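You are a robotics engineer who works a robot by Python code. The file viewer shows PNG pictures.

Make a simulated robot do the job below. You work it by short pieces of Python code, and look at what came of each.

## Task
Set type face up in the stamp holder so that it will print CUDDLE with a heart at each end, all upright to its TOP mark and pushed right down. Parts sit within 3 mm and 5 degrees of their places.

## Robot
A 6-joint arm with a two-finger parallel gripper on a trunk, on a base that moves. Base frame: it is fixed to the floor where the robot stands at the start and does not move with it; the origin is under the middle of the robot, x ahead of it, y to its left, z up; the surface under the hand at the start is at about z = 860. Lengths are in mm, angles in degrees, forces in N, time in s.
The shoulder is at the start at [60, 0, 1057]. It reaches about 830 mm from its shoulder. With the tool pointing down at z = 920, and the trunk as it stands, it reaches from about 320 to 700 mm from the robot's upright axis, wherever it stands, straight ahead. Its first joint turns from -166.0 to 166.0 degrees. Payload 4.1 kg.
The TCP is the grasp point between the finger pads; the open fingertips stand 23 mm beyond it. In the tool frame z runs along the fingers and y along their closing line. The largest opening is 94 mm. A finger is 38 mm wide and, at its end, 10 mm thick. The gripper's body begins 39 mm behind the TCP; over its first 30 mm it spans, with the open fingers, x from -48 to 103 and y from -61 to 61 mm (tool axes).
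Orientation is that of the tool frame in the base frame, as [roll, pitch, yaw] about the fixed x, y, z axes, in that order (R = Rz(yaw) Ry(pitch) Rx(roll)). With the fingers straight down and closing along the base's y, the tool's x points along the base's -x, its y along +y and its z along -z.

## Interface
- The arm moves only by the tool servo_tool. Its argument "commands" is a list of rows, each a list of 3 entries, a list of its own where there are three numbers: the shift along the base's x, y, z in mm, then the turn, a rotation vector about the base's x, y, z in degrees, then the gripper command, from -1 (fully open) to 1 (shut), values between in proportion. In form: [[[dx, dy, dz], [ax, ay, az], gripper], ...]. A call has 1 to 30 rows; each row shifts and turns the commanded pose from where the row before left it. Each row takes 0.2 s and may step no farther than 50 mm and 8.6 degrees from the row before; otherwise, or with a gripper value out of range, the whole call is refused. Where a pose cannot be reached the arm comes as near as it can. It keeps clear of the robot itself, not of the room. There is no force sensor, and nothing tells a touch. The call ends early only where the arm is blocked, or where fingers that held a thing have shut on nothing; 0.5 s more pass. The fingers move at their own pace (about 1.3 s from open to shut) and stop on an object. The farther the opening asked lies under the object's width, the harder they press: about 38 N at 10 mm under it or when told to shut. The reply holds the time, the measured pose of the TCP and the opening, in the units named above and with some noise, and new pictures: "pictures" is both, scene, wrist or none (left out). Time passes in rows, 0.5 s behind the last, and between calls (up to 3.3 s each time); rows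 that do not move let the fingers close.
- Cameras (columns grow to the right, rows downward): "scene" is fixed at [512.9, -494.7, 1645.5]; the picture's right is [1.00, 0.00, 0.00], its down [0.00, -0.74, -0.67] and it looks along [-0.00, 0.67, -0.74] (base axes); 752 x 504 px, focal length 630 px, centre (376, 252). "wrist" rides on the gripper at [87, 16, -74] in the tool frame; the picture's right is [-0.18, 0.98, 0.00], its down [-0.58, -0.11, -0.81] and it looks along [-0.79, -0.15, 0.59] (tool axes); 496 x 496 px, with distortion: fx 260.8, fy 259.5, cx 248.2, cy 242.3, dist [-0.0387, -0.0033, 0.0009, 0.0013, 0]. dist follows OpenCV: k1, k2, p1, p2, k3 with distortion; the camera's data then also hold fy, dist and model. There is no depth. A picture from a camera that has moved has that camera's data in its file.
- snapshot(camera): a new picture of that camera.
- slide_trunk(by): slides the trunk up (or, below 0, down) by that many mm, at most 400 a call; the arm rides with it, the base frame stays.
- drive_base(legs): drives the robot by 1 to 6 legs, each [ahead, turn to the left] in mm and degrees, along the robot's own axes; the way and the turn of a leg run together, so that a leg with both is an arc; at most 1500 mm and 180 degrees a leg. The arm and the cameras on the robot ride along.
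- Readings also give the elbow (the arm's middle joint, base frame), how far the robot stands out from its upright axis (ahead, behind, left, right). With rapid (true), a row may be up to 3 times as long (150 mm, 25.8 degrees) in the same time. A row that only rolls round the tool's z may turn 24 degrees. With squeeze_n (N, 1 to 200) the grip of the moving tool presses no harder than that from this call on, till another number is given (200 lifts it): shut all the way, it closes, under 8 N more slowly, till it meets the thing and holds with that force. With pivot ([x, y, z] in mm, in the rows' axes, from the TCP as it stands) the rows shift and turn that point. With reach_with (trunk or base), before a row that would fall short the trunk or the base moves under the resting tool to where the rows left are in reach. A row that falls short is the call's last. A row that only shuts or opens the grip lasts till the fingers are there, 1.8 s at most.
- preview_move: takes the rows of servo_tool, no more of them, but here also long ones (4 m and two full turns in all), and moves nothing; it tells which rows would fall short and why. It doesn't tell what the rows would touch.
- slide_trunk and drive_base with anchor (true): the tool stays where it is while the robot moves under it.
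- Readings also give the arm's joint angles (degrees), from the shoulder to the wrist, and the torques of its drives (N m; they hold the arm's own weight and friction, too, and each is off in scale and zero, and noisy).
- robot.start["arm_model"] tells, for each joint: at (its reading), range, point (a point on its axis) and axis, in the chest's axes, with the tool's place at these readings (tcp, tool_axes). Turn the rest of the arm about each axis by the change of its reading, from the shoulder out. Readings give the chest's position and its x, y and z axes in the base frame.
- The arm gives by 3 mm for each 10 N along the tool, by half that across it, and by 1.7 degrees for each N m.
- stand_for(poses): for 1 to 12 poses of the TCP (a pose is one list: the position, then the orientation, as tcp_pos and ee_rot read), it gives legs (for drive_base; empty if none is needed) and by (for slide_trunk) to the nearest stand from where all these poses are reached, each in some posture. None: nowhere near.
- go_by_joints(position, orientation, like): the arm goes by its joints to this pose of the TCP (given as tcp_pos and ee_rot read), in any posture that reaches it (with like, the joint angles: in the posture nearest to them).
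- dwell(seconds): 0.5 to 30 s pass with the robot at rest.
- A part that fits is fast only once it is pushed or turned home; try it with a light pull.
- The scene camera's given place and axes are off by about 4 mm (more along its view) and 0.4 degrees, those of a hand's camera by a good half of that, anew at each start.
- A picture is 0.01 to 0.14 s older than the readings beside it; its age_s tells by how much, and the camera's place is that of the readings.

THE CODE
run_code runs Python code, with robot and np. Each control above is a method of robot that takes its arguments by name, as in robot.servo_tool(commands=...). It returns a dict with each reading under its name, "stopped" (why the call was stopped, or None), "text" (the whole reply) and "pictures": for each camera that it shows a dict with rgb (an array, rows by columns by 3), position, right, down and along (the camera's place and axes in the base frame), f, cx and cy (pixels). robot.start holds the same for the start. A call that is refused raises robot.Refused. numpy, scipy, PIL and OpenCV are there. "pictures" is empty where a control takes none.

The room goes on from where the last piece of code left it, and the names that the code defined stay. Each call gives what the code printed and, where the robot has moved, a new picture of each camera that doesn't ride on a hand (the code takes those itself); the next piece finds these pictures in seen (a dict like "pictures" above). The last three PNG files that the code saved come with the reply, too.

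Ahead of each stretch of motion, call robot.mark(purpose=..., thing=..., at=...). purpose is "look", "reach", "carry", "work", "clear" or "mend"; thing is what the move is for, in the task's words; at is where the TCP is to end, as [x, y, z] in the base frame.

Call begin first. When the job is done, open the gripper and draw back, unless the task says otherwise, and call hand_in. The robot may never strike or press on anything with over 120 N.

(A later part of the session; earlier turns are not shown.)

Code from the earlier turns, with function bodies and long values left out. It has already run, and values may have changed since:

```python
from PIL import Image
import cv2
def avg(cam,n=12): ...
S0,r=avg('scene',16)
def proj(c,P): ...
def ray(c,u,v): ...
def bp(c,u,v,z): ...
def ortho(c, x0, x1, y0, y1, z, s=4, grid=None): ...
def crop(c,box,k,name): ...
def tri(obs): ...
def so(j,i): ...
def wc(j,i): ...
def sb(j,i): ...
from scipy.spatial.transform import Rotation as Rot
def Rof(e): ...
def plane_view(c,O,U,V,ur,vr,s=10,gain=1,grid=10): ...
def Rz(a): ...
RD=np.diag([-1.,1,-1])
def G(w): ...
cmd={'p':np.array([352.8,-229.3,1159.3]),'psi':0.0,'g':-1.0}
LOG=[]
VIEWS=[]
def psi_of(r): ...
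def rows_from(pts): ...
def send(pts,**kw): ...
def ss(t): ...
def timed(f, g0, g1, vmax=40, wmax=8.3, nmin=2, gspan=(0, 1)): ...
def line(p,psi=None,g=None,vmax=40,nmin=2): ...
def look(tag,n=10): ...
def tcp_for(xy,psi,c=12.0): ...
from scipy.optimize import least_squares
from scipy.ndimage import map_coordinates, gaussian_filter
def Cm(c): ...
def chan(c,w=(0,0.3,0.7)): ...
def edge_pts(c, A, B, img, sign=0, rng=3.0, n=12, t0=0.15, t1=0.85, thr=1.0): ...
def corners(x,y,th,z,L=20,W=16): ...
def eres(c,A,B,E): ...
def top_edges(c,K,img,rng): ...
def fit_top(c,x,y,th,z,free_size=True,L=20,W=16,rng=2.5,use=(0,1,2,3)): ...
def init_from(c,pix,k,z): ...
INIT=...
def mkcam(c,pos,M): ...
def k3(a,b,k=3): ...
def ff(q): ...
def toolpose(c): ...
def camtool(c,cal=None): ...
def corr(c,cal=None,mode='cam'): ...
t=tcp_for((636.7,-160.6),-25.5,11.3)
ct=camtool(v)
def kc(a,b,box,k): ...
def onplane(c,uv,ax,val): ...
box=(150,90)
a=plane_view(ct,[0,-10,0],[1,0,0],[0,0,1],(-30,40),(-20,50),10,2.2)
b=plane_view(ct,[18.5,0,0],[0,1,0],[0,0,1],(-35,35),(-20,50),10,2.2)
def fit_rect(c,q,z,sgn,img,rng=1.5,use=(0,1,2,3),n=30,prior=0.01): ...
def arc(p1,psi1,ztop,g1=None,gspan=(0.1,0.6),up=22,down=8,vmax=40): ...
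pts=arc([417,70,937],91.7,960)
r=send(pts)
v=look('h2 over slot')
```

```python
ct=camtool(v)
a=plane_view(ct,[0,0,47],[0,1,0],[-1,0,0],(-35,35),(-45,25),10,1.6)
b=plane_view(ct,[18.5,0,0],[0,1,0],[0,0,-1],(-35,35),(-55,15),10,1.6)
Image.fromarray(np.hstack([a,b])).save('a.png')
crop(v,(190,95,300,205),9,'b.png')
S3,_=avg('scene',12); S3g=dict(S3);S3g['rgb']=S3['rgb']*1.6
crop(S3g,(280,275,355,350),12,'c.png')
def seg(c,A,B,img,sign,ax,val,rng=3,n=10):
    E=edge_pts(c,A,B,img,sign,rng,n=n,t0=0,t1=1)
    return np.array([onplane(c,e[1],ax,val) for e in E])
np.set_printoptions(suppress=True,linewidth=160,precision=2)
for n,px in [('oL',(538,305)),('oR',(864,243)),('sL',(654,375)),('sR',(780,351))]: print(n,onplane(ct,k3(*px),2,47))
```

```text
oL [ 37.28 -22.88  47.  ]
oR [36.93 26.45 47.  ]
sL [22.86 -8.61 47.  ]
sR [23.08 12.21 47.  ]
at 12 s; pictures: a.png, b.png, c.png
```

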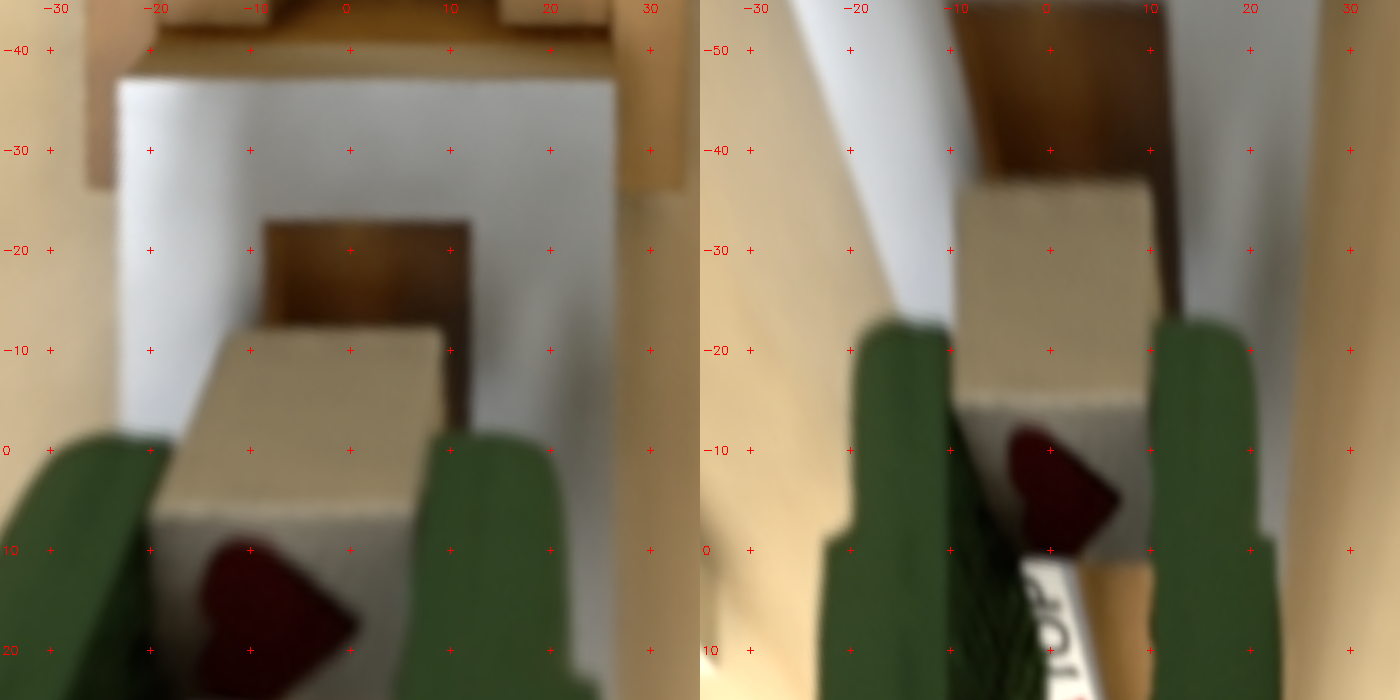

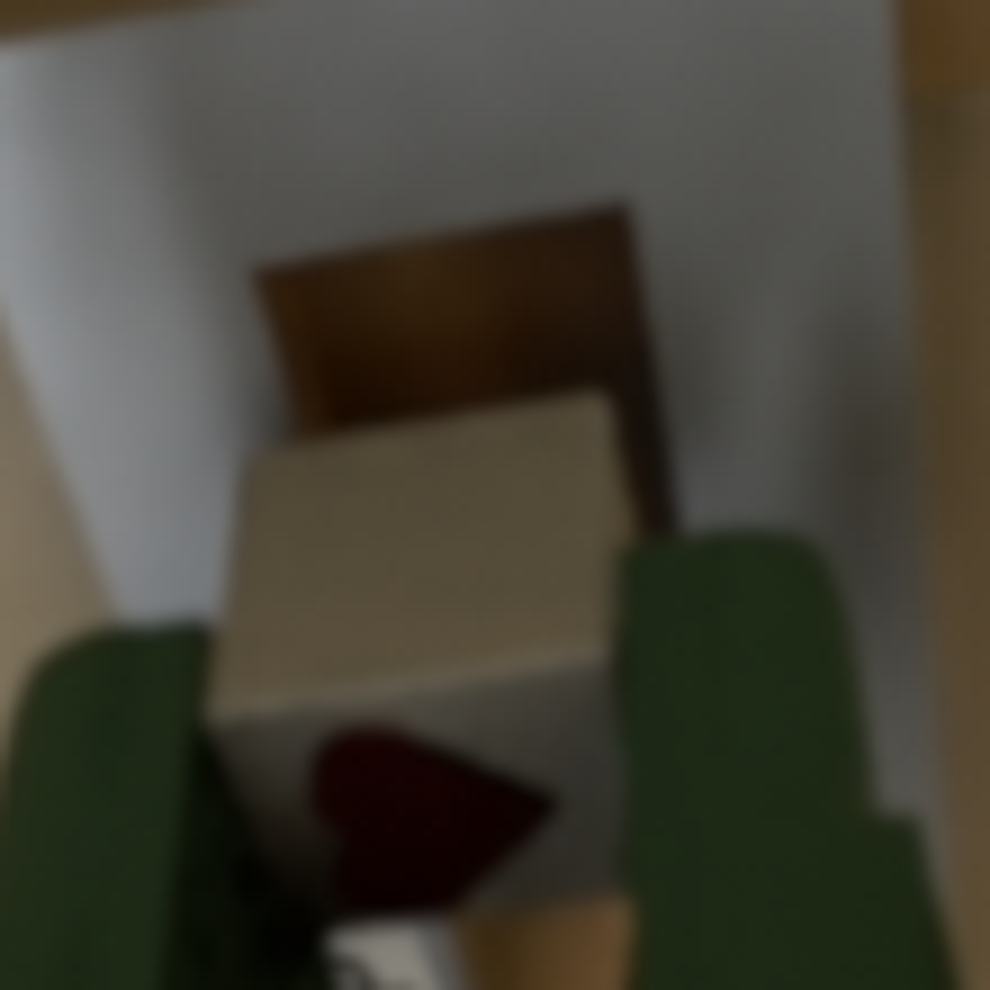

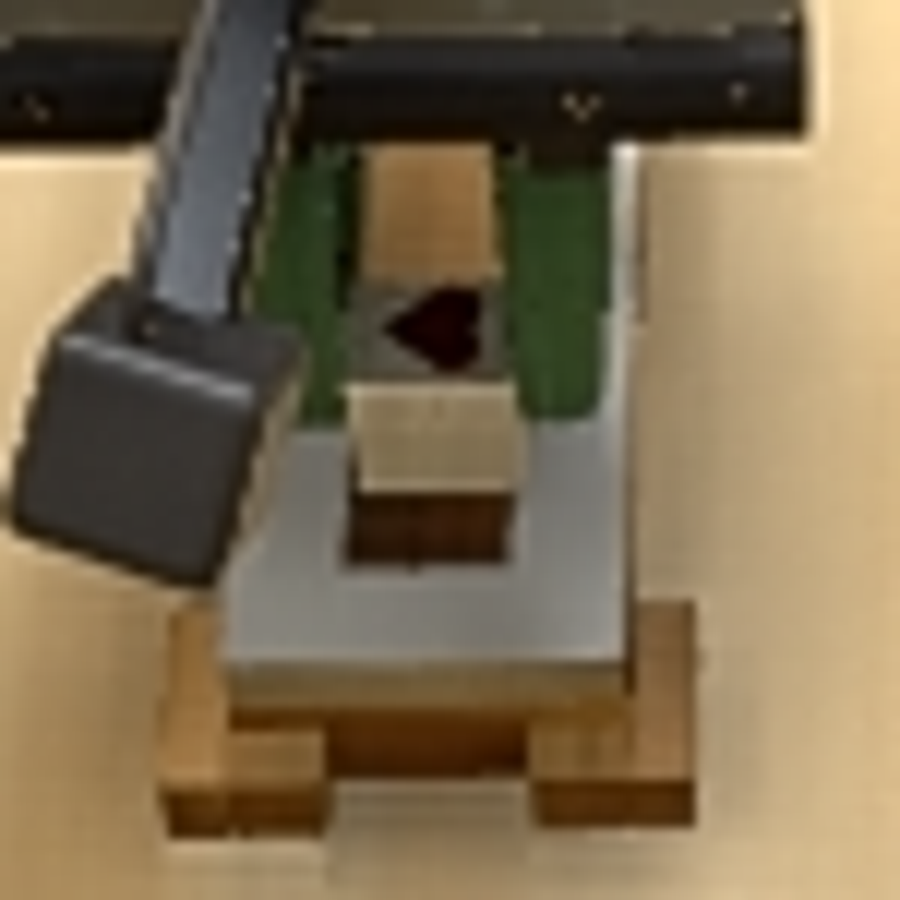

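```python
def blue(c):
    return chan(c,(0,0,1))
def holder_fit(v,q0,zfix=None,rng=3,xmin=3,slot=True,show=True):
    # q: outer near edge x, centre y, yaw(deg), z ; in tool frame
    ct=camtool(v);img=blue(v);q=np.array(q0,float);OW,SW,WE=48.9,20.8,14.0
    def segs(q):
        a=np.radians(q[2]);u=np.array([np.cos(a),np.sin(a),0]);w=np.array([-u[1],u[0],0]);O=np.array([11,q[1],q[3]])
        P=lambda x,y:O+u*(x-11)+w*y
        xe=q[0];xs=min(xe-2,110)
        S=[(P(xs,-OW/2),P(xmin,-OW/2),P(20,0),1),(P(xs,OW/2),P(xmin,OW/2),P(20,0),1)]
        if xe<112:S.append((P(xe,-OW/2+2),P(xe,OW/2-2),P(xe-5,0),1))
        if slot: S+=[(P(xe-WE,-8),P(xe-WE,8),P(xe,0),1),(P(xe-WE-1.5,-SW/2),P(xe-WE-6,-SW/2),P(20,0),-1),(P(xe-WE-1.5,SW/2),P(xe-WE-12,SW/2),P(20,0),-1)]
        return S
    for it in range(3):
        Es=[]
        for A,B,C,sg in segs(q):
            d=proj(ct,B)-proj(ct,A);s=np.sign(np.array([-d[1],d[0]])@(proj(ct,C)-proj(ct,A)))
            Es.append(edge_pts(ct,A,B,img,s*sg,rng if it==0 else 1.5,n=16,t0=0,t1=1))
        def f(q): return np.r_[np.concatenate([eres(ct,S[0],S[1],E) for S,E in zip(segs(q),Es)]),0 if zfix is None else (q[3]-zfix)*10,(q[0]-q0[0])*0.001]
        s=least_squares(f,q,loss='soft_l1',f_scale=0.15);q=s.x
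    if show: print('holder: outer end x %.2f  slot end %.2f  yc %.2f yaw %.2f z %.2f'%(q[0],q[0]-WE,q[1],q[2],q[3]),'res',[round(float(np.mean(eres(ct,S[0],S[1],E))),2) if len(E) else None for S,E in zip(segs(q),Es)],'sd %.2f'%s.fun.std())
    return q
def held(v,x=18.7,zt=15):
    ct=camtool(v);red=chan(v,(1,0,0));rb=chan(v,(1,0,-1));bl=blue(v)
    def m(P,ax): return np.median(P[:,ax]) if len(P) else np.nan
    yl=m(seg(ct,[x,-10,zt+1.5],[x,-10,21],red,0,0,x),1);yr=m(seg(ct,[x,10,zt+1.5],[x,10,21],red,0,0,x),1)
    yl2=m(seg(ct,[x,-10,25],[x,-10,33],rb,0,0,x,2),1)
    ztop=m(seg(ct,[x,-7,zt],[x,7,zt],rb,0,0,x,4),2);zb=m(seg(ct,[x,-6,zt+21],[x,7,zt+21],bl,0,0,x,4),2)
    print('held: yl %.2f yr %.2f yc %.2f yl_low %.2f ztop %.2f zbot %.2f'%(yl,yr,(yl+yr)/2,yl2,ztop,zb))
    return (yl+yr)/2,ztop,zb
held(VIEWS[3]);held(v);holder_fit(v,[37,1.8,0,47])
def tmove(dx,dy,dz):
    return cmd['p']+Rz(cmd['psi'])@RD@np.array([dx,dy,dz])
r=send(line(tmove(3.2,1.6,7.5),vmax=5))
v=look('h2 at rim');print(toolpose(v)[0],r['joint angles'])
held(v);holder_fit(v,[35,0.3,0,39.5],slot=False,rng=5)
crop(v,(170,80,310,220),7,'b.png')
```

```text
held: yl -9.73 yr 9.86 yc 0.06 yl_low -9.68 ztop 14.65 zbot 35.65
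held: yl -9.73 yr 10.06 yc 0.17 yl_low -9.43 ztop 14.65 zbot 36.48
holder: outer end x 37.75  slot end 23.75  yc 1.92 yaw 0.08 z 45.45 res [0.15, -0.23, 0.08, -0.08, -0.3, 0.36] sd 0.27
n 2 cmd [415.5   66.75 929.5 ] 91.7 | got [415.9, 65.6, 930.8] [-179.9, 0.2, -88.4] psi 91.60 w 19.0 stopped None t 12.4
   tq [0.82, -15.64, -0.95, -6.0, -0.11, -0.14, 0.15] chest [0.6, 0.1, 1057.4]
view 5 h2 at rim cam in tool [ 86.03  15.89 -72.83] sd [0. 0. 0.]
[416.27  65.95 929.22] [-10.3, 16.2, 0.0, 124.8, 0.3, 38.8, -81.5]
held: yl -9.78 yr 10.03 yc 0.13 yl_low -9.59 ztop 14.64 zbot 36.36
holder: outer end x 35.59  slot end 21.59  yc -1.32 yaw -0.10 z 38.24 res [-0.0, -0.03, 0.01] sd 0.17
at 12 s; pictures: scene, b.png
```

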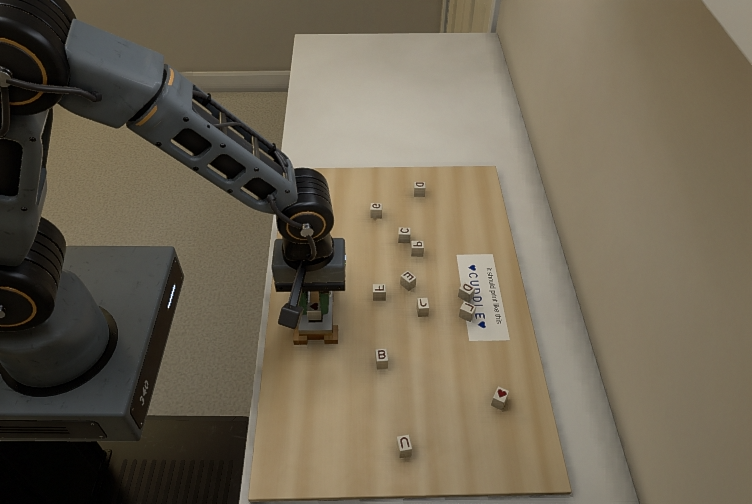

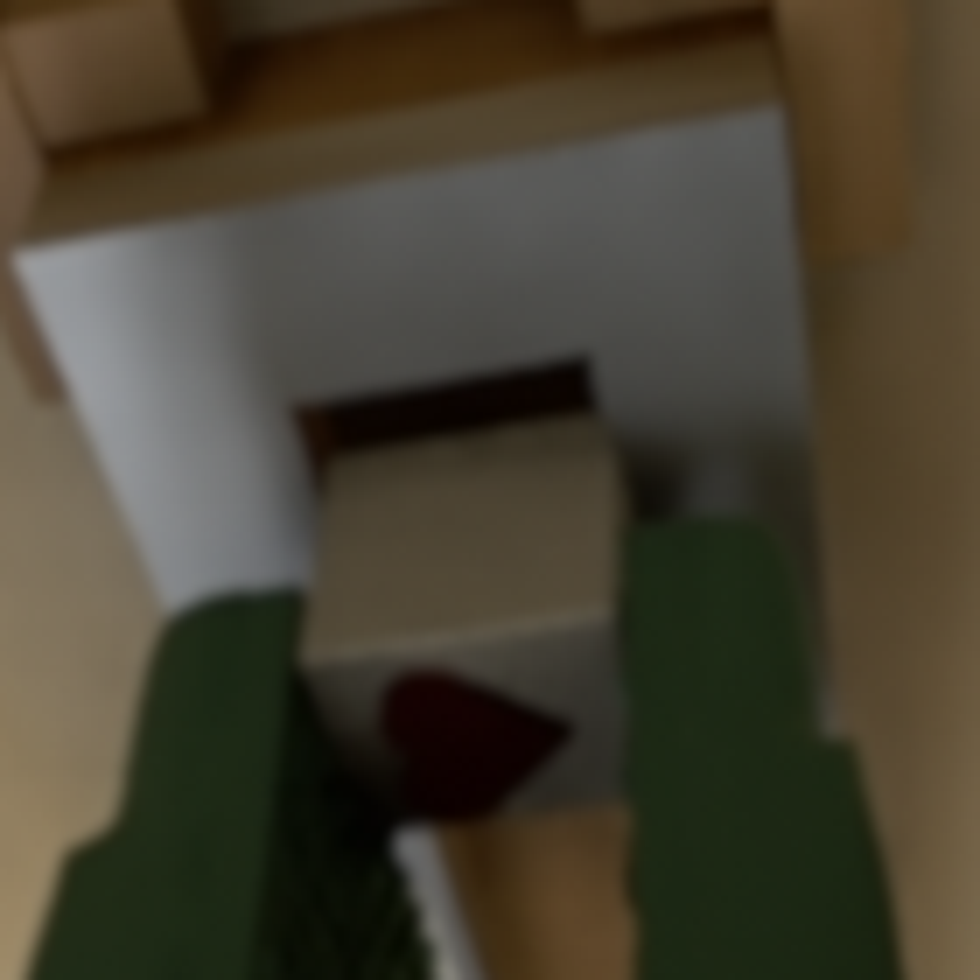

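```python
AM=robot.start['arm_model']
def FK(r):
    q=np.array(r['joint angles'])-np.array(AM['at']);p=np.array(AM['tcp'],float);R=np.array(AM['tool_axes']).T
    for i in range(6,-1,-1):
        ax=np.array(AM['axis'][i]);
        if not ax.any(): continue
        Q=Rot.from_rotvec(ax/np.linalg.norm(ax)*q[i],degrees=True).as_matrix();o=np.array(AM['point'][i]);p=o+Q@(p-o);R=Q@R
    return p+np.array(r['chest position']),R
for (c,r),vv in zip(LOG,VIEWS):
    p,R=FK(r);print(c['p'],'FK',p-c['p'],'read',np.array(r['tcp_pos'])-c['p'],'cam',toolpose(vv)[0]-c['p'],'rot',Rot.from_matrix(R@(Rz(c['psi'])@RD).T).as_rotvec(degrees=True),Rot.from_matrix(toolpose(vv)[1]@(Rz(c['psi'])@RD).T).as_rotvec(degrees=True), r['elbow'])
print(r['text'])
S4,_=avg('scene',12); S4g=dict(S4);S4g['rgb']=S4['rgb']*1.6
crop(S4g,(280,275,355,350),12,'c.png')
```

```text
[ 600.69 -111.45  965.  ] FK [ 0.72 -0.15  1.05] read [ 0.51 -0.15  1.2 ] cam [ 0.04 -0.04 -0.39] rot [-0.18  0.04 -0.  ] [-0.08  0.05 -0.09] [292.5, -50.1, 1263.0]
[ 598.45 -117.62  915.  ] FK [2.53 1.26 1.35] read [1.65 1.32 1.4 ] cam [0.98 1.78 0.51] rot [-0.17  0.04  0.02] [-0.03 -0.07  0.06] [306.4, -53.8, 1244.7]
[ 646.69 -167.03  922.  ] FK [-0.07 -0.18 -0.  ] read [-1.29  0.13 -0.7 ] cam [-0.32  0.9  -0.86] rot [-0.07  0.12  0.04] [ 0.07 -0.    0.12] [332.5, -75.7, 1191.8]
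[ 646.9  -165.46  905.5 ] FK [0.59 0.01 0.46] read [-0.2   0.26  0.  ] cam [-0.95 -0.89  0.33] rot [-0.16  0.15 -0.11] [-0.02  0.07  0.08] [336.7, -77.3, 1184.4]
[417.  70. 937.] FK [ 2.82 -1.6   0.54] read [ 2.8 -1.  -0.6] cam [ 0.67 -1.68  0.08] rot [ 0.14 -0.08  0.05] [0.26 0.09 0.09] [180.2, 20.8, 1347.2]
[415.5   66.75 929.5 ] FK [ 1.78 -1.22  1.69] read [ 0.4  -1.15  1.3 ] cam [ 0.78 -0.8  -0.28] rot [ 0.22 -0.16 -0.13] [ 0.08  0.01 -0.04] [180.0, 21.9, 1347.4]
clock: 12.4
tcp_pos: [415.9, 65.6, 930.8]
ee_rot: [-179.9, 0.2, -88.4]
gripper_width: 19.0
joint angles: [-10.3, 16.2, 0.0, 124.8, 0.3, 38.8, -81.5]
joint torques: [0.82, -15.64, -0.95, -6.0, -0.11, -0.14, 0.15]
elbow: [180.0, 21.9, 1347.4]
joints allow a turn about the tool's z of: [250.0, -90.0]
trunk travel left (down, up): [-487.0, 103.0]
robot x, y, heading: [-2.4, -0.1, -0.1]
stands out: [467.0, 255.0, 281.0, 268.0]
chest position: [0.6, 0.1, 1057.4]
chest axes: [[1.0, 0.0, 0.0], [0.0, 1.0, -0.0001], [0.0, 0.0001, 1.0]]
at 12 s; pictures: c.png
```

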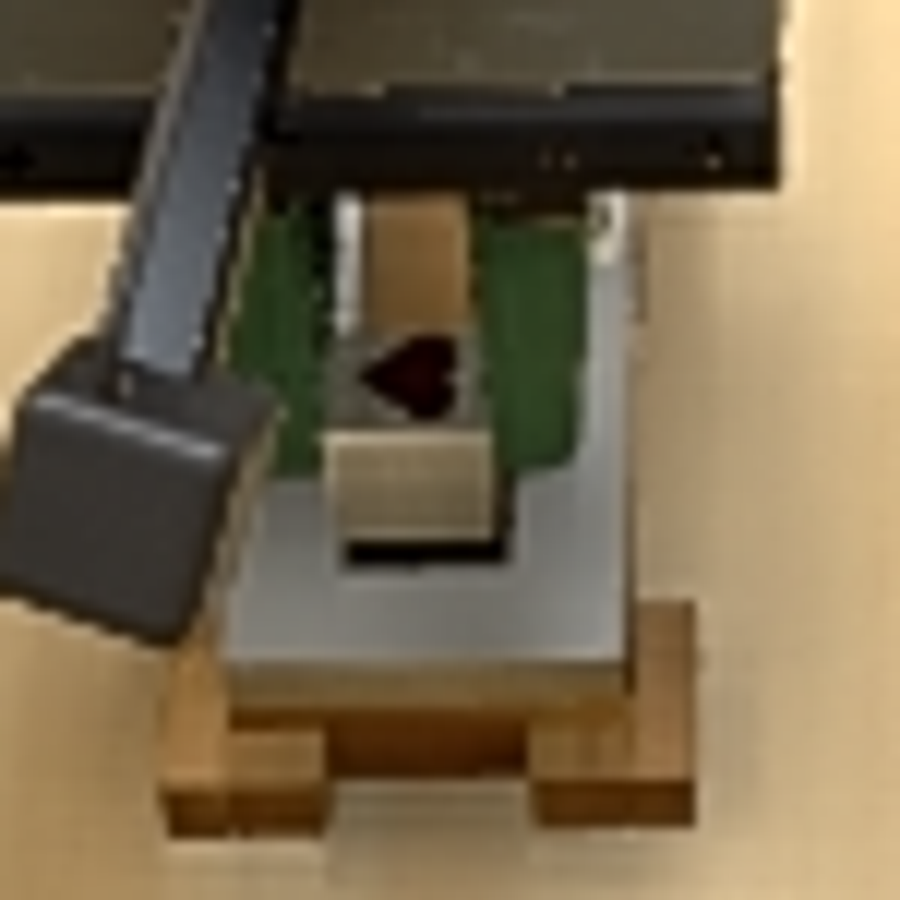

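```python
def state(v,q0,**kw):
    r=v['r'];print('FK',FK(r)[0],'FK-cmd',FK(r)[0]-v['cmd']['p'],'cam',toolpose(v)[0],r['joint angles'])
    held(v);return holder_fit(v,q0,slot=False,rng=5,**kw)
pts=[(tmove(1.2,-1.2,0.5),cmd['psi'],1),(tmove(1.2,-1.2,3.5),cmd['psi'],1)]
r=send(pts)
v=look('h2 entering');state(v,[34.5,0,0,35])
crop(v,(170,80,310,220),7,'b.png')
```

```text
n 2 cmd [416.73  65.59 926.  ] 91.7 | got [418.6, 64.5, 926.3] [-179.9, 0.2, -88.4] psi 91.60 w 19.0 stopped None t 13.2
   tq [0.58, -15.28, -0.56, -6.2, -0.01, -0.08, 0.06] chest [0.6, 0.1, 1057.4]
view 6 h2 entering cam in tool [ 87.66  18.53 -73.64] sd [0. 0. 0.]
FK [418.01  64.82 926.77] FK-cmd [ 1.28 -0.77  0.77] cam [416.42  63.31 925.73] [-10.2, 16.9, 0.0, 124.8, 0.2, 38.1, -81.6]
held: yl -9.77 yr 10.01 yc 0.12 yl_low -9.64 ztop 14.68 zbot 37.13
holder: outer end x 34.60  slot end 20.60  yc -0.45 yaw 0.03 z 33.85 res [0.0, -0.04, 0.0] sd 0.12
at 13 s; pictures: scene, b.png
```

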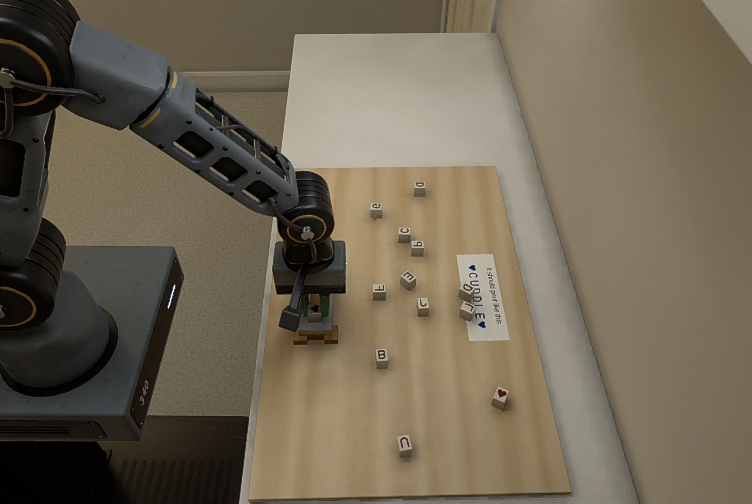

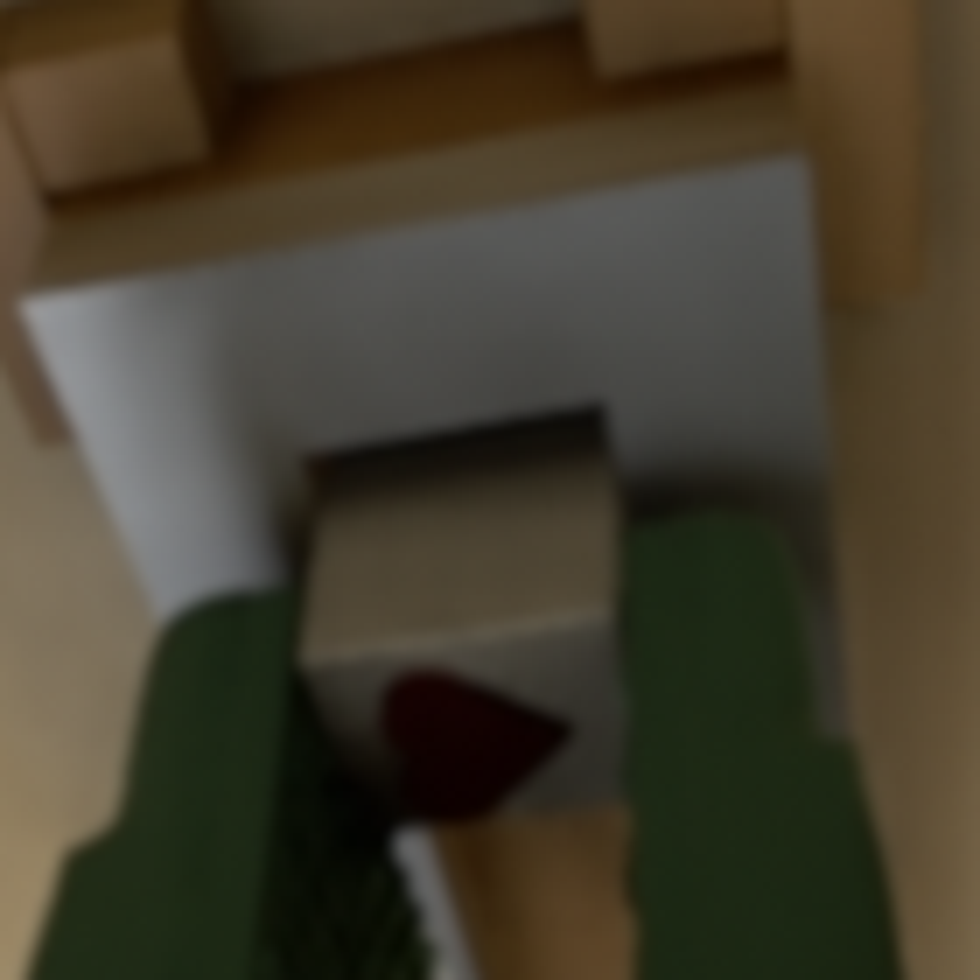

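```python
robot.mark(purpose='work',thing='push the first heart right down in the holder',at=[417,64,917.5])
pts=[(tmove(0.5,-0.4,4.5),cmd['psi'],1),(tmove(1.4,-0.4,7.2),cmd['psi'],1),(tmove(1.5,-0.4,8.7),cmd['psi'],1)]
r=send(pts)
v=look('h2 down');state(v,[33.2,0,0,26])
crop(v,(170,80,310,220),7,'b.png')
S4,_=avg('scene',12); S4g=dict(S4);S4g['rgb']=S4['rgb']*1.6
crop(S4g,(280,275,355,350),12,'c.png')
```

```text
n 3 cmd [417.18  64.1  917.3 ] 91.7 | got [416.6, 64.1, 921.7] [-179.8, 0.1, -88.4] psi 91.60 w 19.0 stopped None t 14.0
   tq [0.33, -9.58, -0.73, -3.69, -0.06, -0.38, 0.2] chest [0.0, -0.3, 1057.0]
view 7 h2 down cam in tool [ 86.36  15.86 -73.61] sd [0. 0. 0.]
FK [418.16  63.71 921.3 ] FK-cmd [ 0.98 -0.39  4.  ] cam [417.01  64.23 921.03] [-10.1, 17.7, 0.0, 124.8, 0.1, 37.3, -81.6]
held: yl -9.73 yr 9.95 yc 0.11 yl_low -9.73 ztop 14.59 zbot nan
holder: outer end x 33.67  slot end 19.67  yc -0.17 yaw 0.10 z 29.34 res [0.01, 0.01, -0.0] sd 0.10
at 14 s; pictures: scene, b.png, c.png
```

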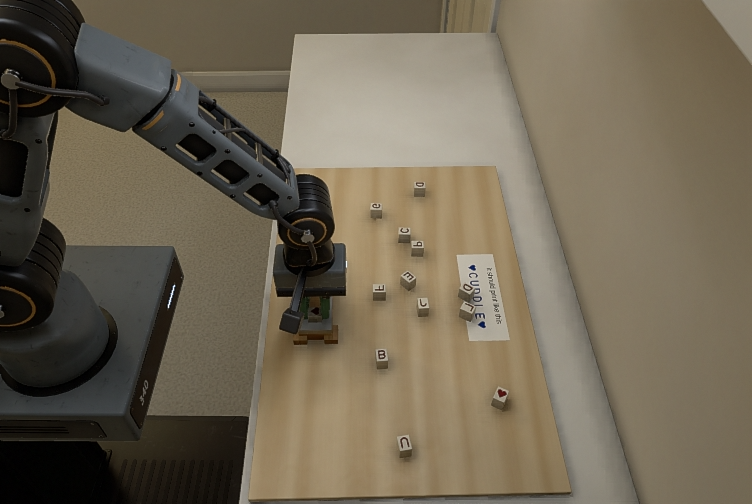

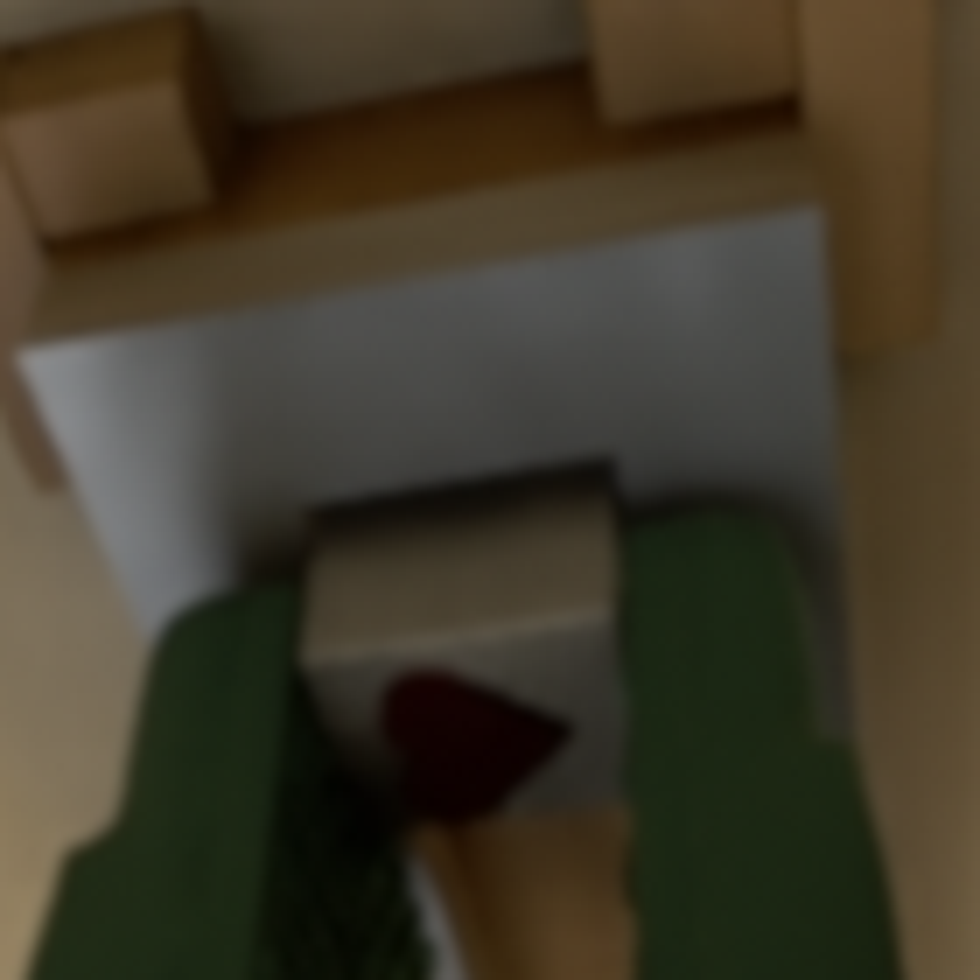

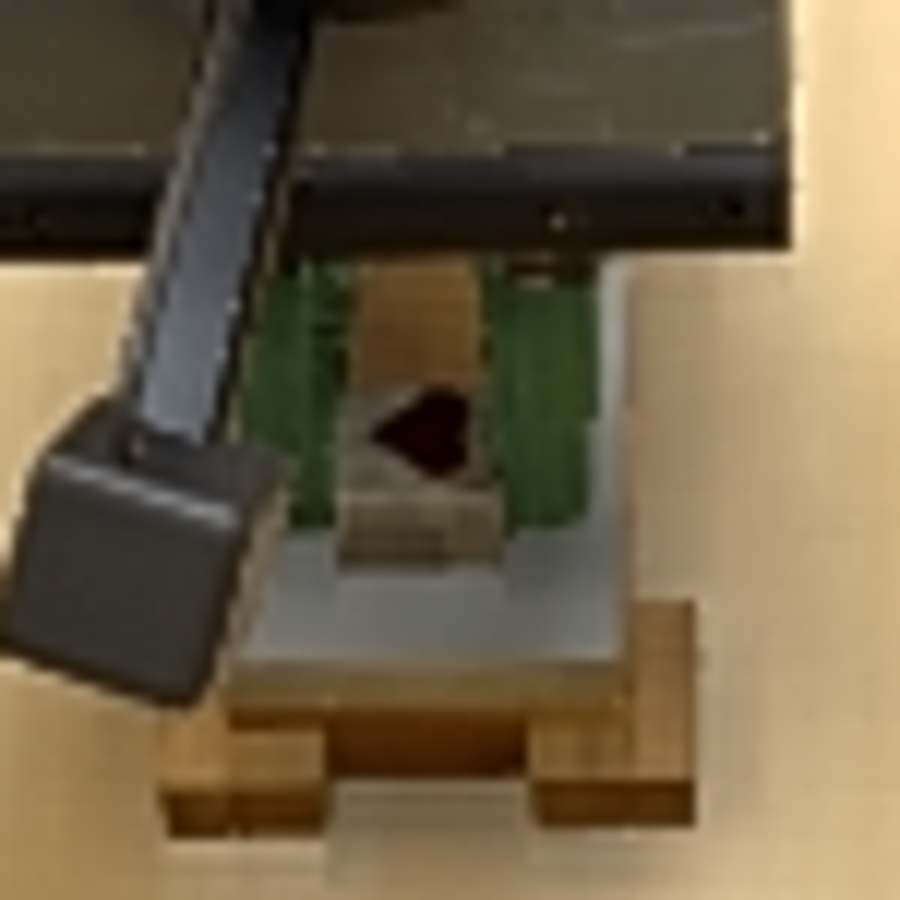

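```python
outs=[]
for k,xe,zz in((4,37.75,45.45),(7,33.67,29.34)):
    ct=camtool(VIEWS[k]);outs.append(plane_view(ct,[xe,0,zz],[0,1,0],[0,0,1],(-35,35),(-10,35),10,1.8,5))
    zs=np.arange(-4,30,0.25);P=np.array([[[xe,y,zz+z] for y in np.arange(-5,8,1.)] for z in zs]);uv=proj(ct,P)
    pr=np.stack([map_coordinates(VIEWS[k]['rgb'][...,c],[uv[...,1],uv[...,0]],order=3).mean(1) for c in range(3)],1)
    g=np.gradient(pr[:,2]);print(k,[(zs[i],round(float(g[i]),2)) for i in range(1,len(g)-1) if abs(g[i])>0.25 and abs(g[i])>=abs(g[i-1]) and abs(g[i])>=abs(g[i+1])])
Image.fromarray(np.hstack(outs)).save('a.png')
def vprof(c,x,y,z0,hw=6):
    zs=np.arange(-6,32,0.25);P=np.array([[[x+d,y+d*0.03,z0-z] for d in np.arange(-hw,hw+.1,1.)] for z in zs]);uv=proj(c,P)
    o=[]
    for ch in (0,2):
        pr=map_coordinates(c['rgb'][...,ch],[uv[...,1],uv[...,0]],order=3).mean(1);g=np.gradient(pr)
        o.append([(float(zs[i]),round(float(g[i]),1)) for i in range(1,len(g)-1) if abs(g[i])>1.2 and abs(g[i])>=abs(g[i-1]) and abs(g[i])>=abs(g[i+1])])
    return o
print('far wall',vprof(S0,417.6,184,890))
print('outer',vprof(S0,421.8,39,890))
print('F',vprof(S0,515.8,109.8,890));print('P',vprof(S0,578.5,202,890));print('J',vprof(S0,582.6,79.3,890,4))
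crop(S0,(300,245,340,275),24,'b.png')
v4=dict(VIEWS[4]);v4['rgb']=v4['rgb']*1.6;crop(v4,(215,185,285,280),11,'c.png')
```

```text
4 [(np.float64(0.0), -4.33), (np.float64(4.75), 0.26), (np.float64(9.25), -2.56), (np.float64(25.25), 2.51)]
7 [(np.float64(-0.25), -3.2), (np.float64(9.25), -3.35), (np.float64(20.0), -0.27), (np.float64(25.0), 3.18)]
far wall [[(-3.75, 2.3), (-0.5, -6.8), (8.75, 4.4)], [(-3.75, 2.0), (-0.5, -7.7), (8.75, 4.0), (12.0, -1.3)]]
outer [[(-3.75, 2.1), (-0.5, -6.1), (9.5, -2.7), (24.75, 5.6), (27.75, -1.8), (30.5, 1.2)], [(-4.0, 1.6), (-0.5, -7.3), (9.5, -3.3), (24.75, 6.0), (28.0, -1.7)]]
F [[(-4.25, 13.2), (-0.75, -12.5), (2.75, 1.3), (21.25, 4.7)], [(-4.25, 13.4), (-0.75, -12.9), (21.25, 4.3)]]
P [[(-4.75, 11.0), (-0.5, -9.9), (2.5, 1.7), (21.0, 4.4)], [(-4.75, 11.1), (-0.5, -10.3), (2.5, 1.4), (21.0, 3.9)]]
J [[(-5.0, 8.8), (-0.75, -9.4), (21.5, 4.7)], [(-5.0, 8.9), (-0.75, -9.8), (21.5, 4.3)]]
at 14 s; pictures: a.png, b.png, c.png
```

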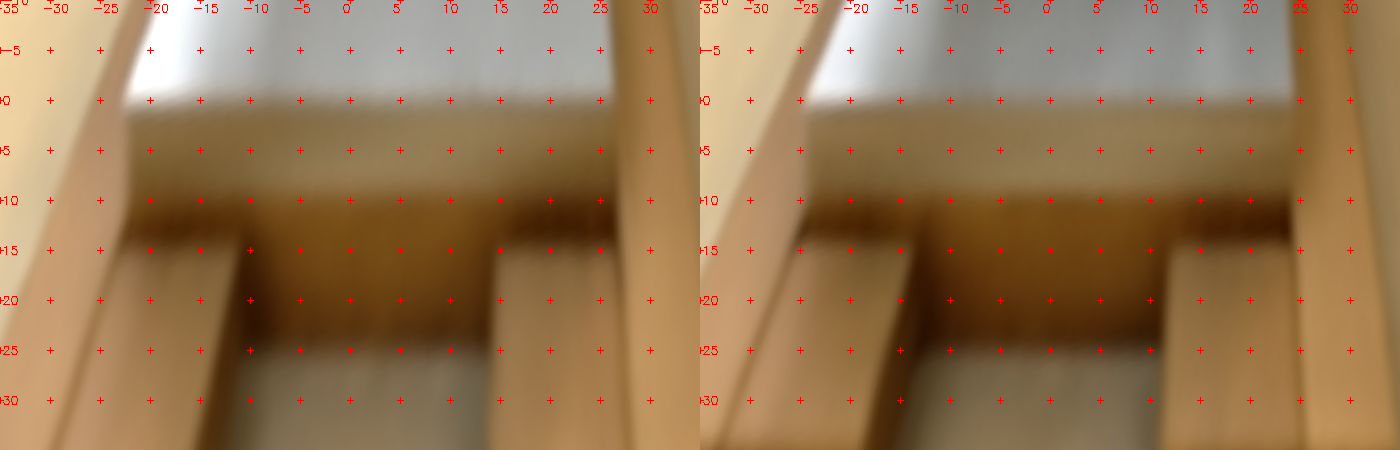

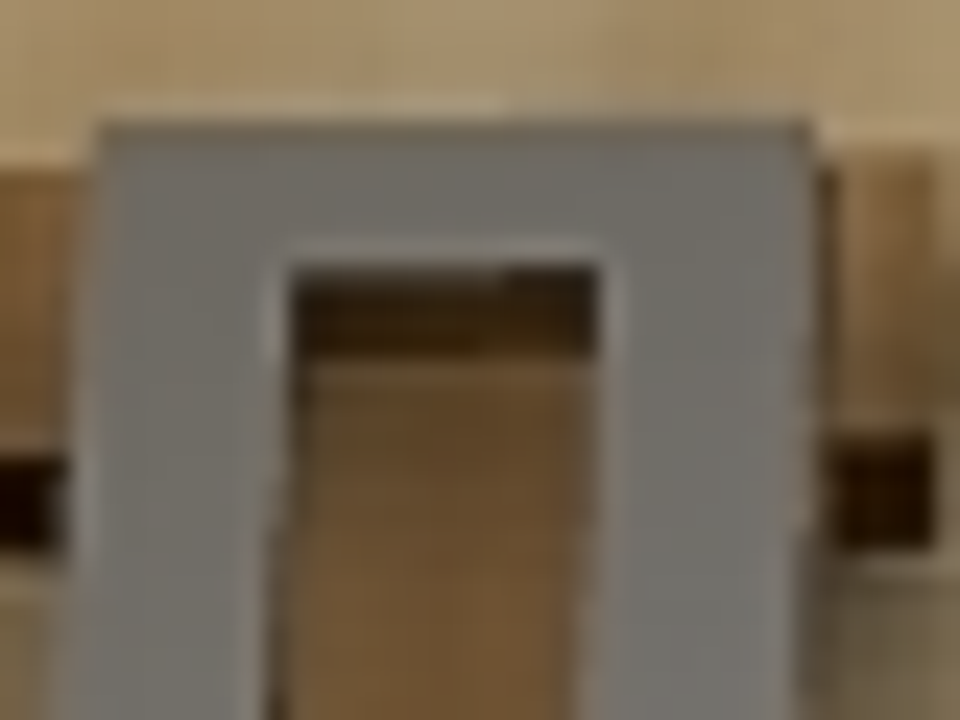

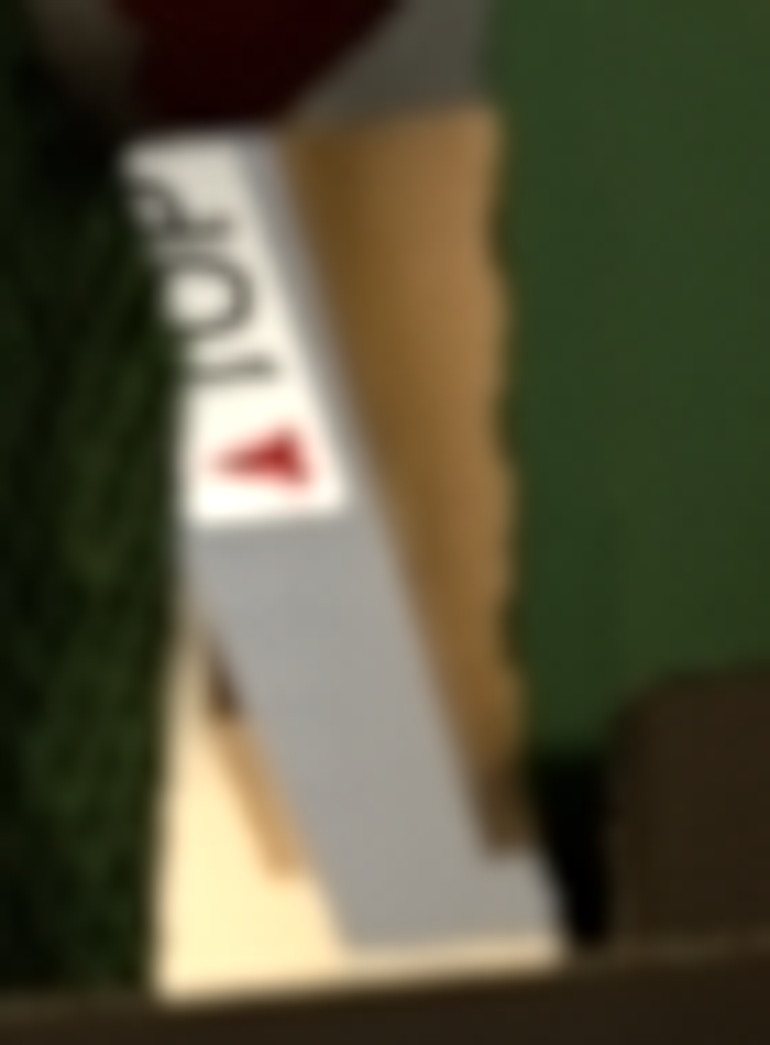

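```python
vc=corr(VIEWS[4]);PAIR=[]
for n,pix in[('F',[(341,659),(418,650),(443,690),(366,698)]),('J',[(18,606),(57,594),(134,650),(92,662)]),('E',[(262,716),(331,744),(312,769),(247,744)])]:
    P=init_from(vc,pix,3,890);q,e,_=fit_top(vc,P[0],P[1],INIT[n][2],890,False);print(n,q,e,q[:2]-INIT[n][:2]);PAIR.append((INIT[n][:2],np.r_[q[:2]+[1.3,0],890],1.5))
PAIR+=[((547.55,-134.54),[543.4,-139.1,890],.7),((679.55,-65.1),[674.4,-69.4,890],.7),((641,-157.2),[636.7,-160.8,890],.7),((421.6,53.2),[418.3,44.3,892],.7)]
def scam(q): return mkcam(S0,S0['position']+q[:3],Rot.from_rotvec(q[3:],degrees=True).as_matrix()@Cm(S0))
def calib_scene():
    global SC
    def f(q):
        c=scam(q);return np.r_[np.concatenate([(bp(c,*proj(S0,[a[0],a[1],890]),P[2])-P)[:2]/s for a,P,s in PAIR]),q[:3]/4,q[3:]/0.4]
    s=least_squares(f,np.zeros(6));SC=scam(s.x);print(s.x,s.fun.round(1))
def est(n): return bp(SC,*proj(S0,[INIT[n][0],INIT[n][1],890]),890)[:2]
calib_scene()
for n in INIT: print(n,est(n))
print(fit_rect(SC,[416.3,110,1.7,21,131],892,-1,chan(S0)))
```

```text
F [508.95 110.67   1.2   20.    16.  ] 0.3381310751255456 [-7.05 -7.33]
J [574.06  82.89  95.12  20.    16.  ] 0.29261211863146824 [-7.64 -6.11]
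E [553.18 133.89 131.32  20.    16.  ] 0.1377048770476809 [-7.82 -7.41]
[-1.55  1.03 -3.37 -0.26 -0.01  0.37] [ 0.3 -0.   0.5 -0.3  0.5  0.   0.4  0.  -0.1 -0.  -0.  -0.2 -0.8  0.3 -0.4  0.3 -0.8 -0.7 -0.   0.9]
h2 [ 586.16 -110.53]
U [ 543.64 -139.05]
h1 [674.26 -69.33]
C [550.9  231.89]
D1 [580.84 346.48]
D2 [644.65 111.83]
L [642.24  74.45]
E [555.22 133.97]
P [571.92 202.42]
J [576.1   82.42]
F [510.74 110.65]
B [514.98  -8.99]
G [504.13 290.77]
(array([415.34, 108.93,   2.08,  20.81, 128.94]), np.float64(0.2043519841258386))
at 14 s; pictures: none, as the robot has not moved
```

```python
def release(first):
    p=first
    robot.mark(purpose='clear',thing='let go of the type in the holder',at=[float(p[0]),float(p[1]),float(p[2])])
    return send([(p,cmd['psi'],1),(p,cmd['psi'],G(34))])
def goto_piece(n,name,psi,c=12.5,xy=None,w=34):
    xy=est(n) if xy is None else xy
    t=tcp_for(xy,psi,c)
    pts=arc([t[0],t[1],926],psi,958,G(w))
    pv=robot.preview_move(commands=rows_from(pts))['text'];print(pv)
    assert 'every row' in pv
    robot.mark(purpose='reach',thing=name,at=[float(t[0]),float(t[1]),904])
    r=send(pts);v=look(n+' hover')
    return v
def rel_piece(v,x=12.5,y=0,z=36,th=90,rng=5):
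    ct=camtool(v);q,e,Es=fit_top(ct,x,y,th,z,True,rng=rng)
    print('in tool (z=%.1f): x %.2f y %.2f th %.2f L %.2f W %.2f'%(z,*q),'sd %.2f'%e,[len(E) for E in Es],'FK-cmd',FK(v['r'])[0]-v['cmd']['p'],'cam-cmd',toolpose(v)[0]-v['cmd']['p'])
    im=cv2.resize(np.clip(v['rgb'][:330]*1.3,0,255).astype(np.uint8),None,fx=3,fy=3,interpolation=cv2.INTER_CUBIC)
    for p in proj(ct,corners(*q[:3],z,*q[3:])): cv2.circle(im,tuple(int(round(t)) for t in (p+.5)*3-.5),2,(0,255,255),-1)
    Image.fromarray(im).save('a.png');return q
release(tmove(0.8,0,-3.3))
v=goto_piece('C','C type',88);q=rel_piece(v)
S5,_=avg('scene',8);crop(S5,(280,275,355,350),12,'c.png')
```

```text
n 2 cmd [417.2  63.3 920.6] 91.7 | got [417.1, 60.8, 919.7] [-179.7, 0.0, -88.4] psi 91.60 w 33.7 stopped None t 14.9
   tq [0.43, -16.83, -0.7, -5.59, 0.03, -0.11, 0.16] chest [1.5, 0.6, 1057.7]
every row is in reach
n 9 cmd [551.34 244.38 926.  ] 88.0 | got [551.6, 244.7, 926.8] [-180.0, -0.1, -92.2] psi 87.80 w 33.7 stopped None t 17.4
   tq [0.44, -25.87, -0.82, -7.5, -0.05, 0.05, 0.19] chest [1.5, 0.6, 1057.7]
view 8 C hover cam in tool [ 85.88  15.22 -74.55] sd [0. 0. 0.]
in tool (z=36.0): x 12.71 y -1.18 th 89.90 L 20.34 W 15.68 sd 0.49 [4, 12, 12, 12] FK-cmd [1.8  0.78 1.38] cam-cmd [1.12 0.81 0.94]
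at 17 s; pictures: scene, a.png, c.png
```

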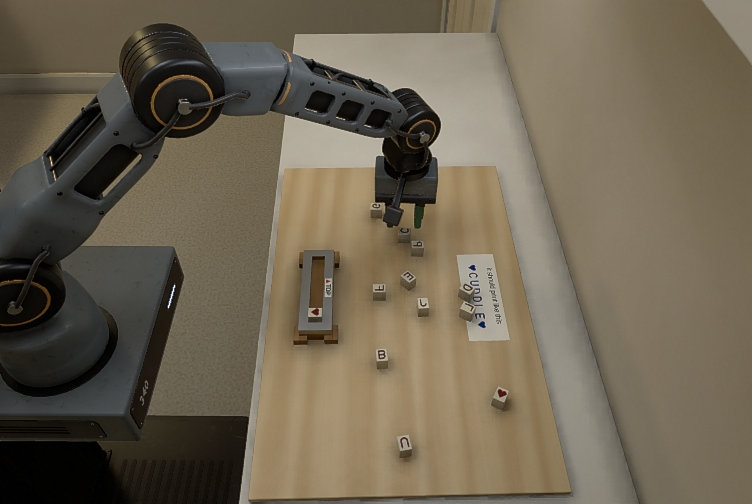

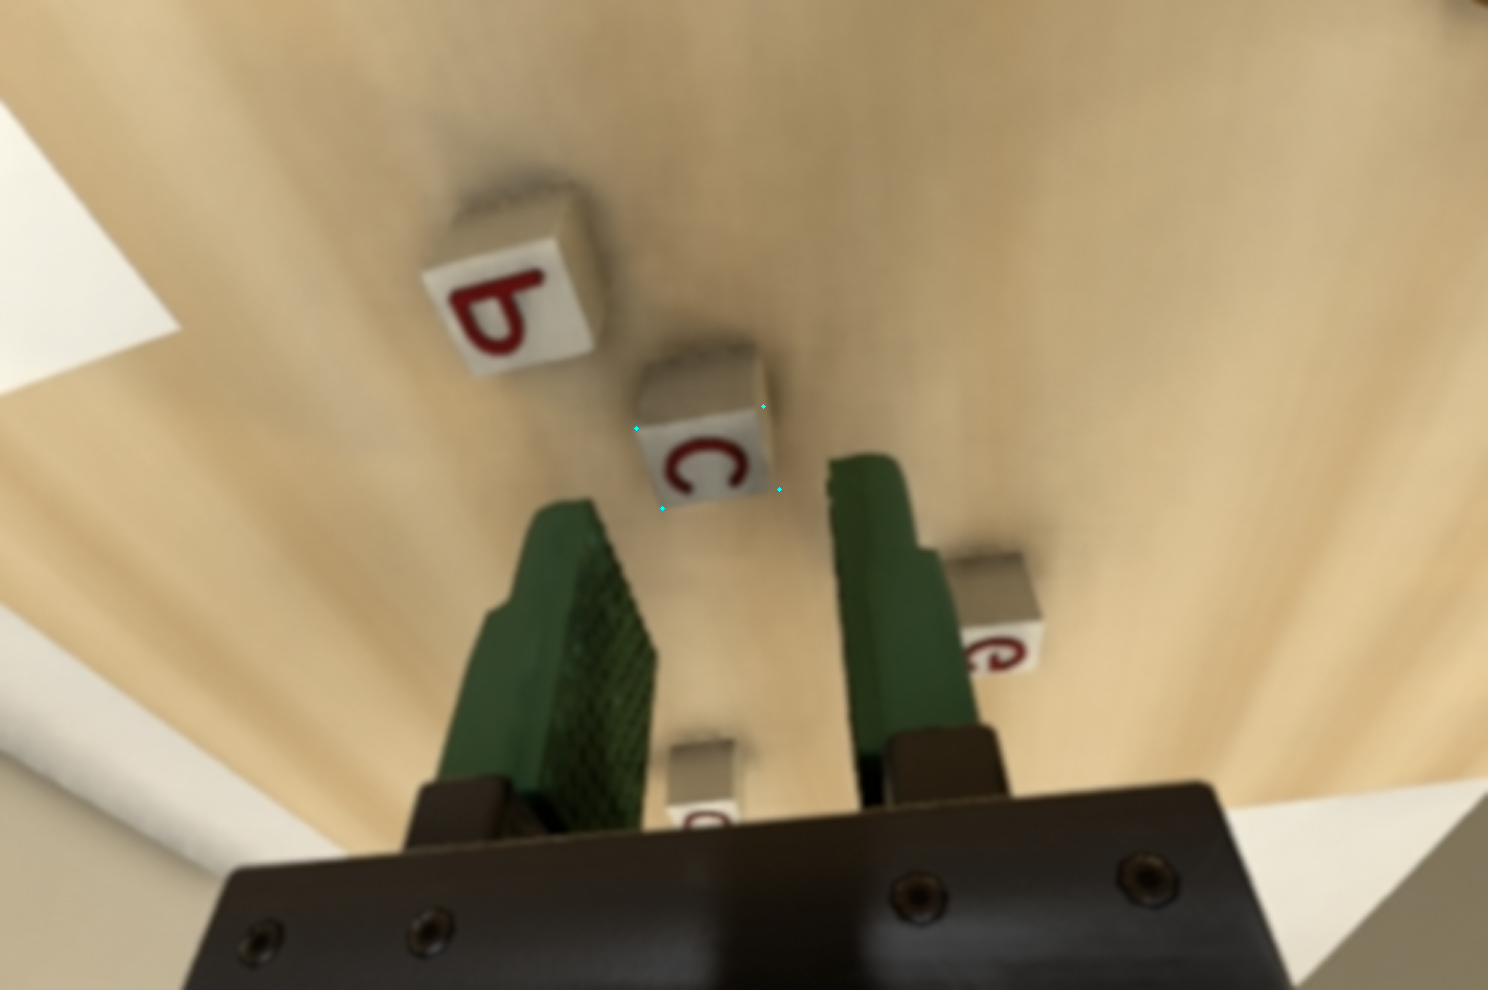

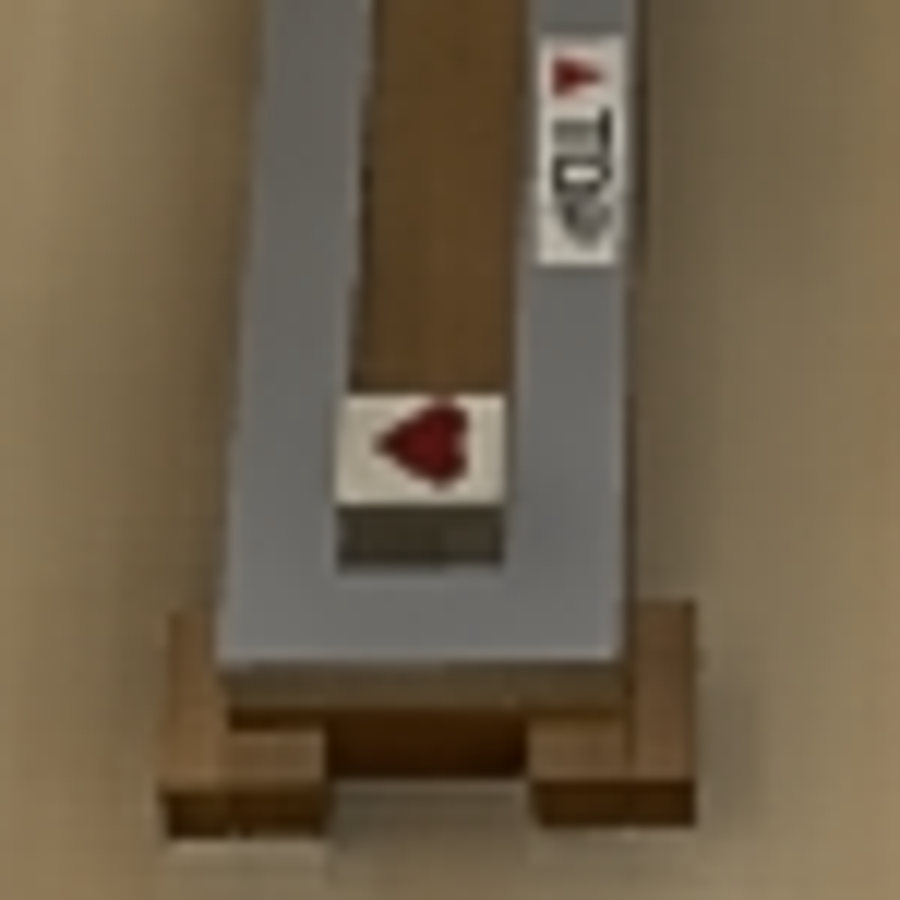

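```python
def grip(dx,dy,dpsi=0,z=903.5,tag=''):
    p=tmove(dx,dy,0);p[2]=z;pm=p.copy();pm[2]=z+11;pl=p.copy();pl[2]=z+3;a=cmd['psi']+dpsi
    r=send([(pm,a,cmd['g']),(pl,a,cmd['g']),(p,a,cmd['g']),(p,a,1.0)])
    v=look(tag+' gripped');print('FK',FK(r)[0],'cam',toolpose(v)[0])
    ct=camtool(v)
    a=plane_view(ct,[0,-10,0],[1,0,0],[0,0,1],(-25,35),(-10,45),10,2.2)
    b=plane_view(ct,[20.5,0,0],[0,1,0],[0,0,1],(-30,30),(-10,45),10,2.2)
    Image.fromarray(np.hstack([a,b])).save('a.png');crop(v,(170,80,310,220),6,'b.png')
    held(v,20.5,14);return v
v=grip(-0.5,-1.3,0,tag='C')
```

```text
n 4 cmd [552.65 244.84 903.5 ] 88.0 | got [551.4, 244.5, 902.9] [-180.0, -0.1, -92.2] psi 87.80 w 19.1 stopped None t 19.4
   tq [0.61, -26.01, -0.96, -7.84, -0.03, 0.02, 0.15] chest [1.5, 0.6, 1057.7]
view 9 C gripped cam in tool [ 86.17  15.01 -74.45] sd [0. 0. 0.]
FK [553.11 245.16 903.21] cam [552.33 244.65 902.86]
held: yl -9.65 yr 10.37 yc 0.36 yl_low nan ztop 11.88 zbot 35.80
at 19 s; pictures: scene, a.png, b.png
```

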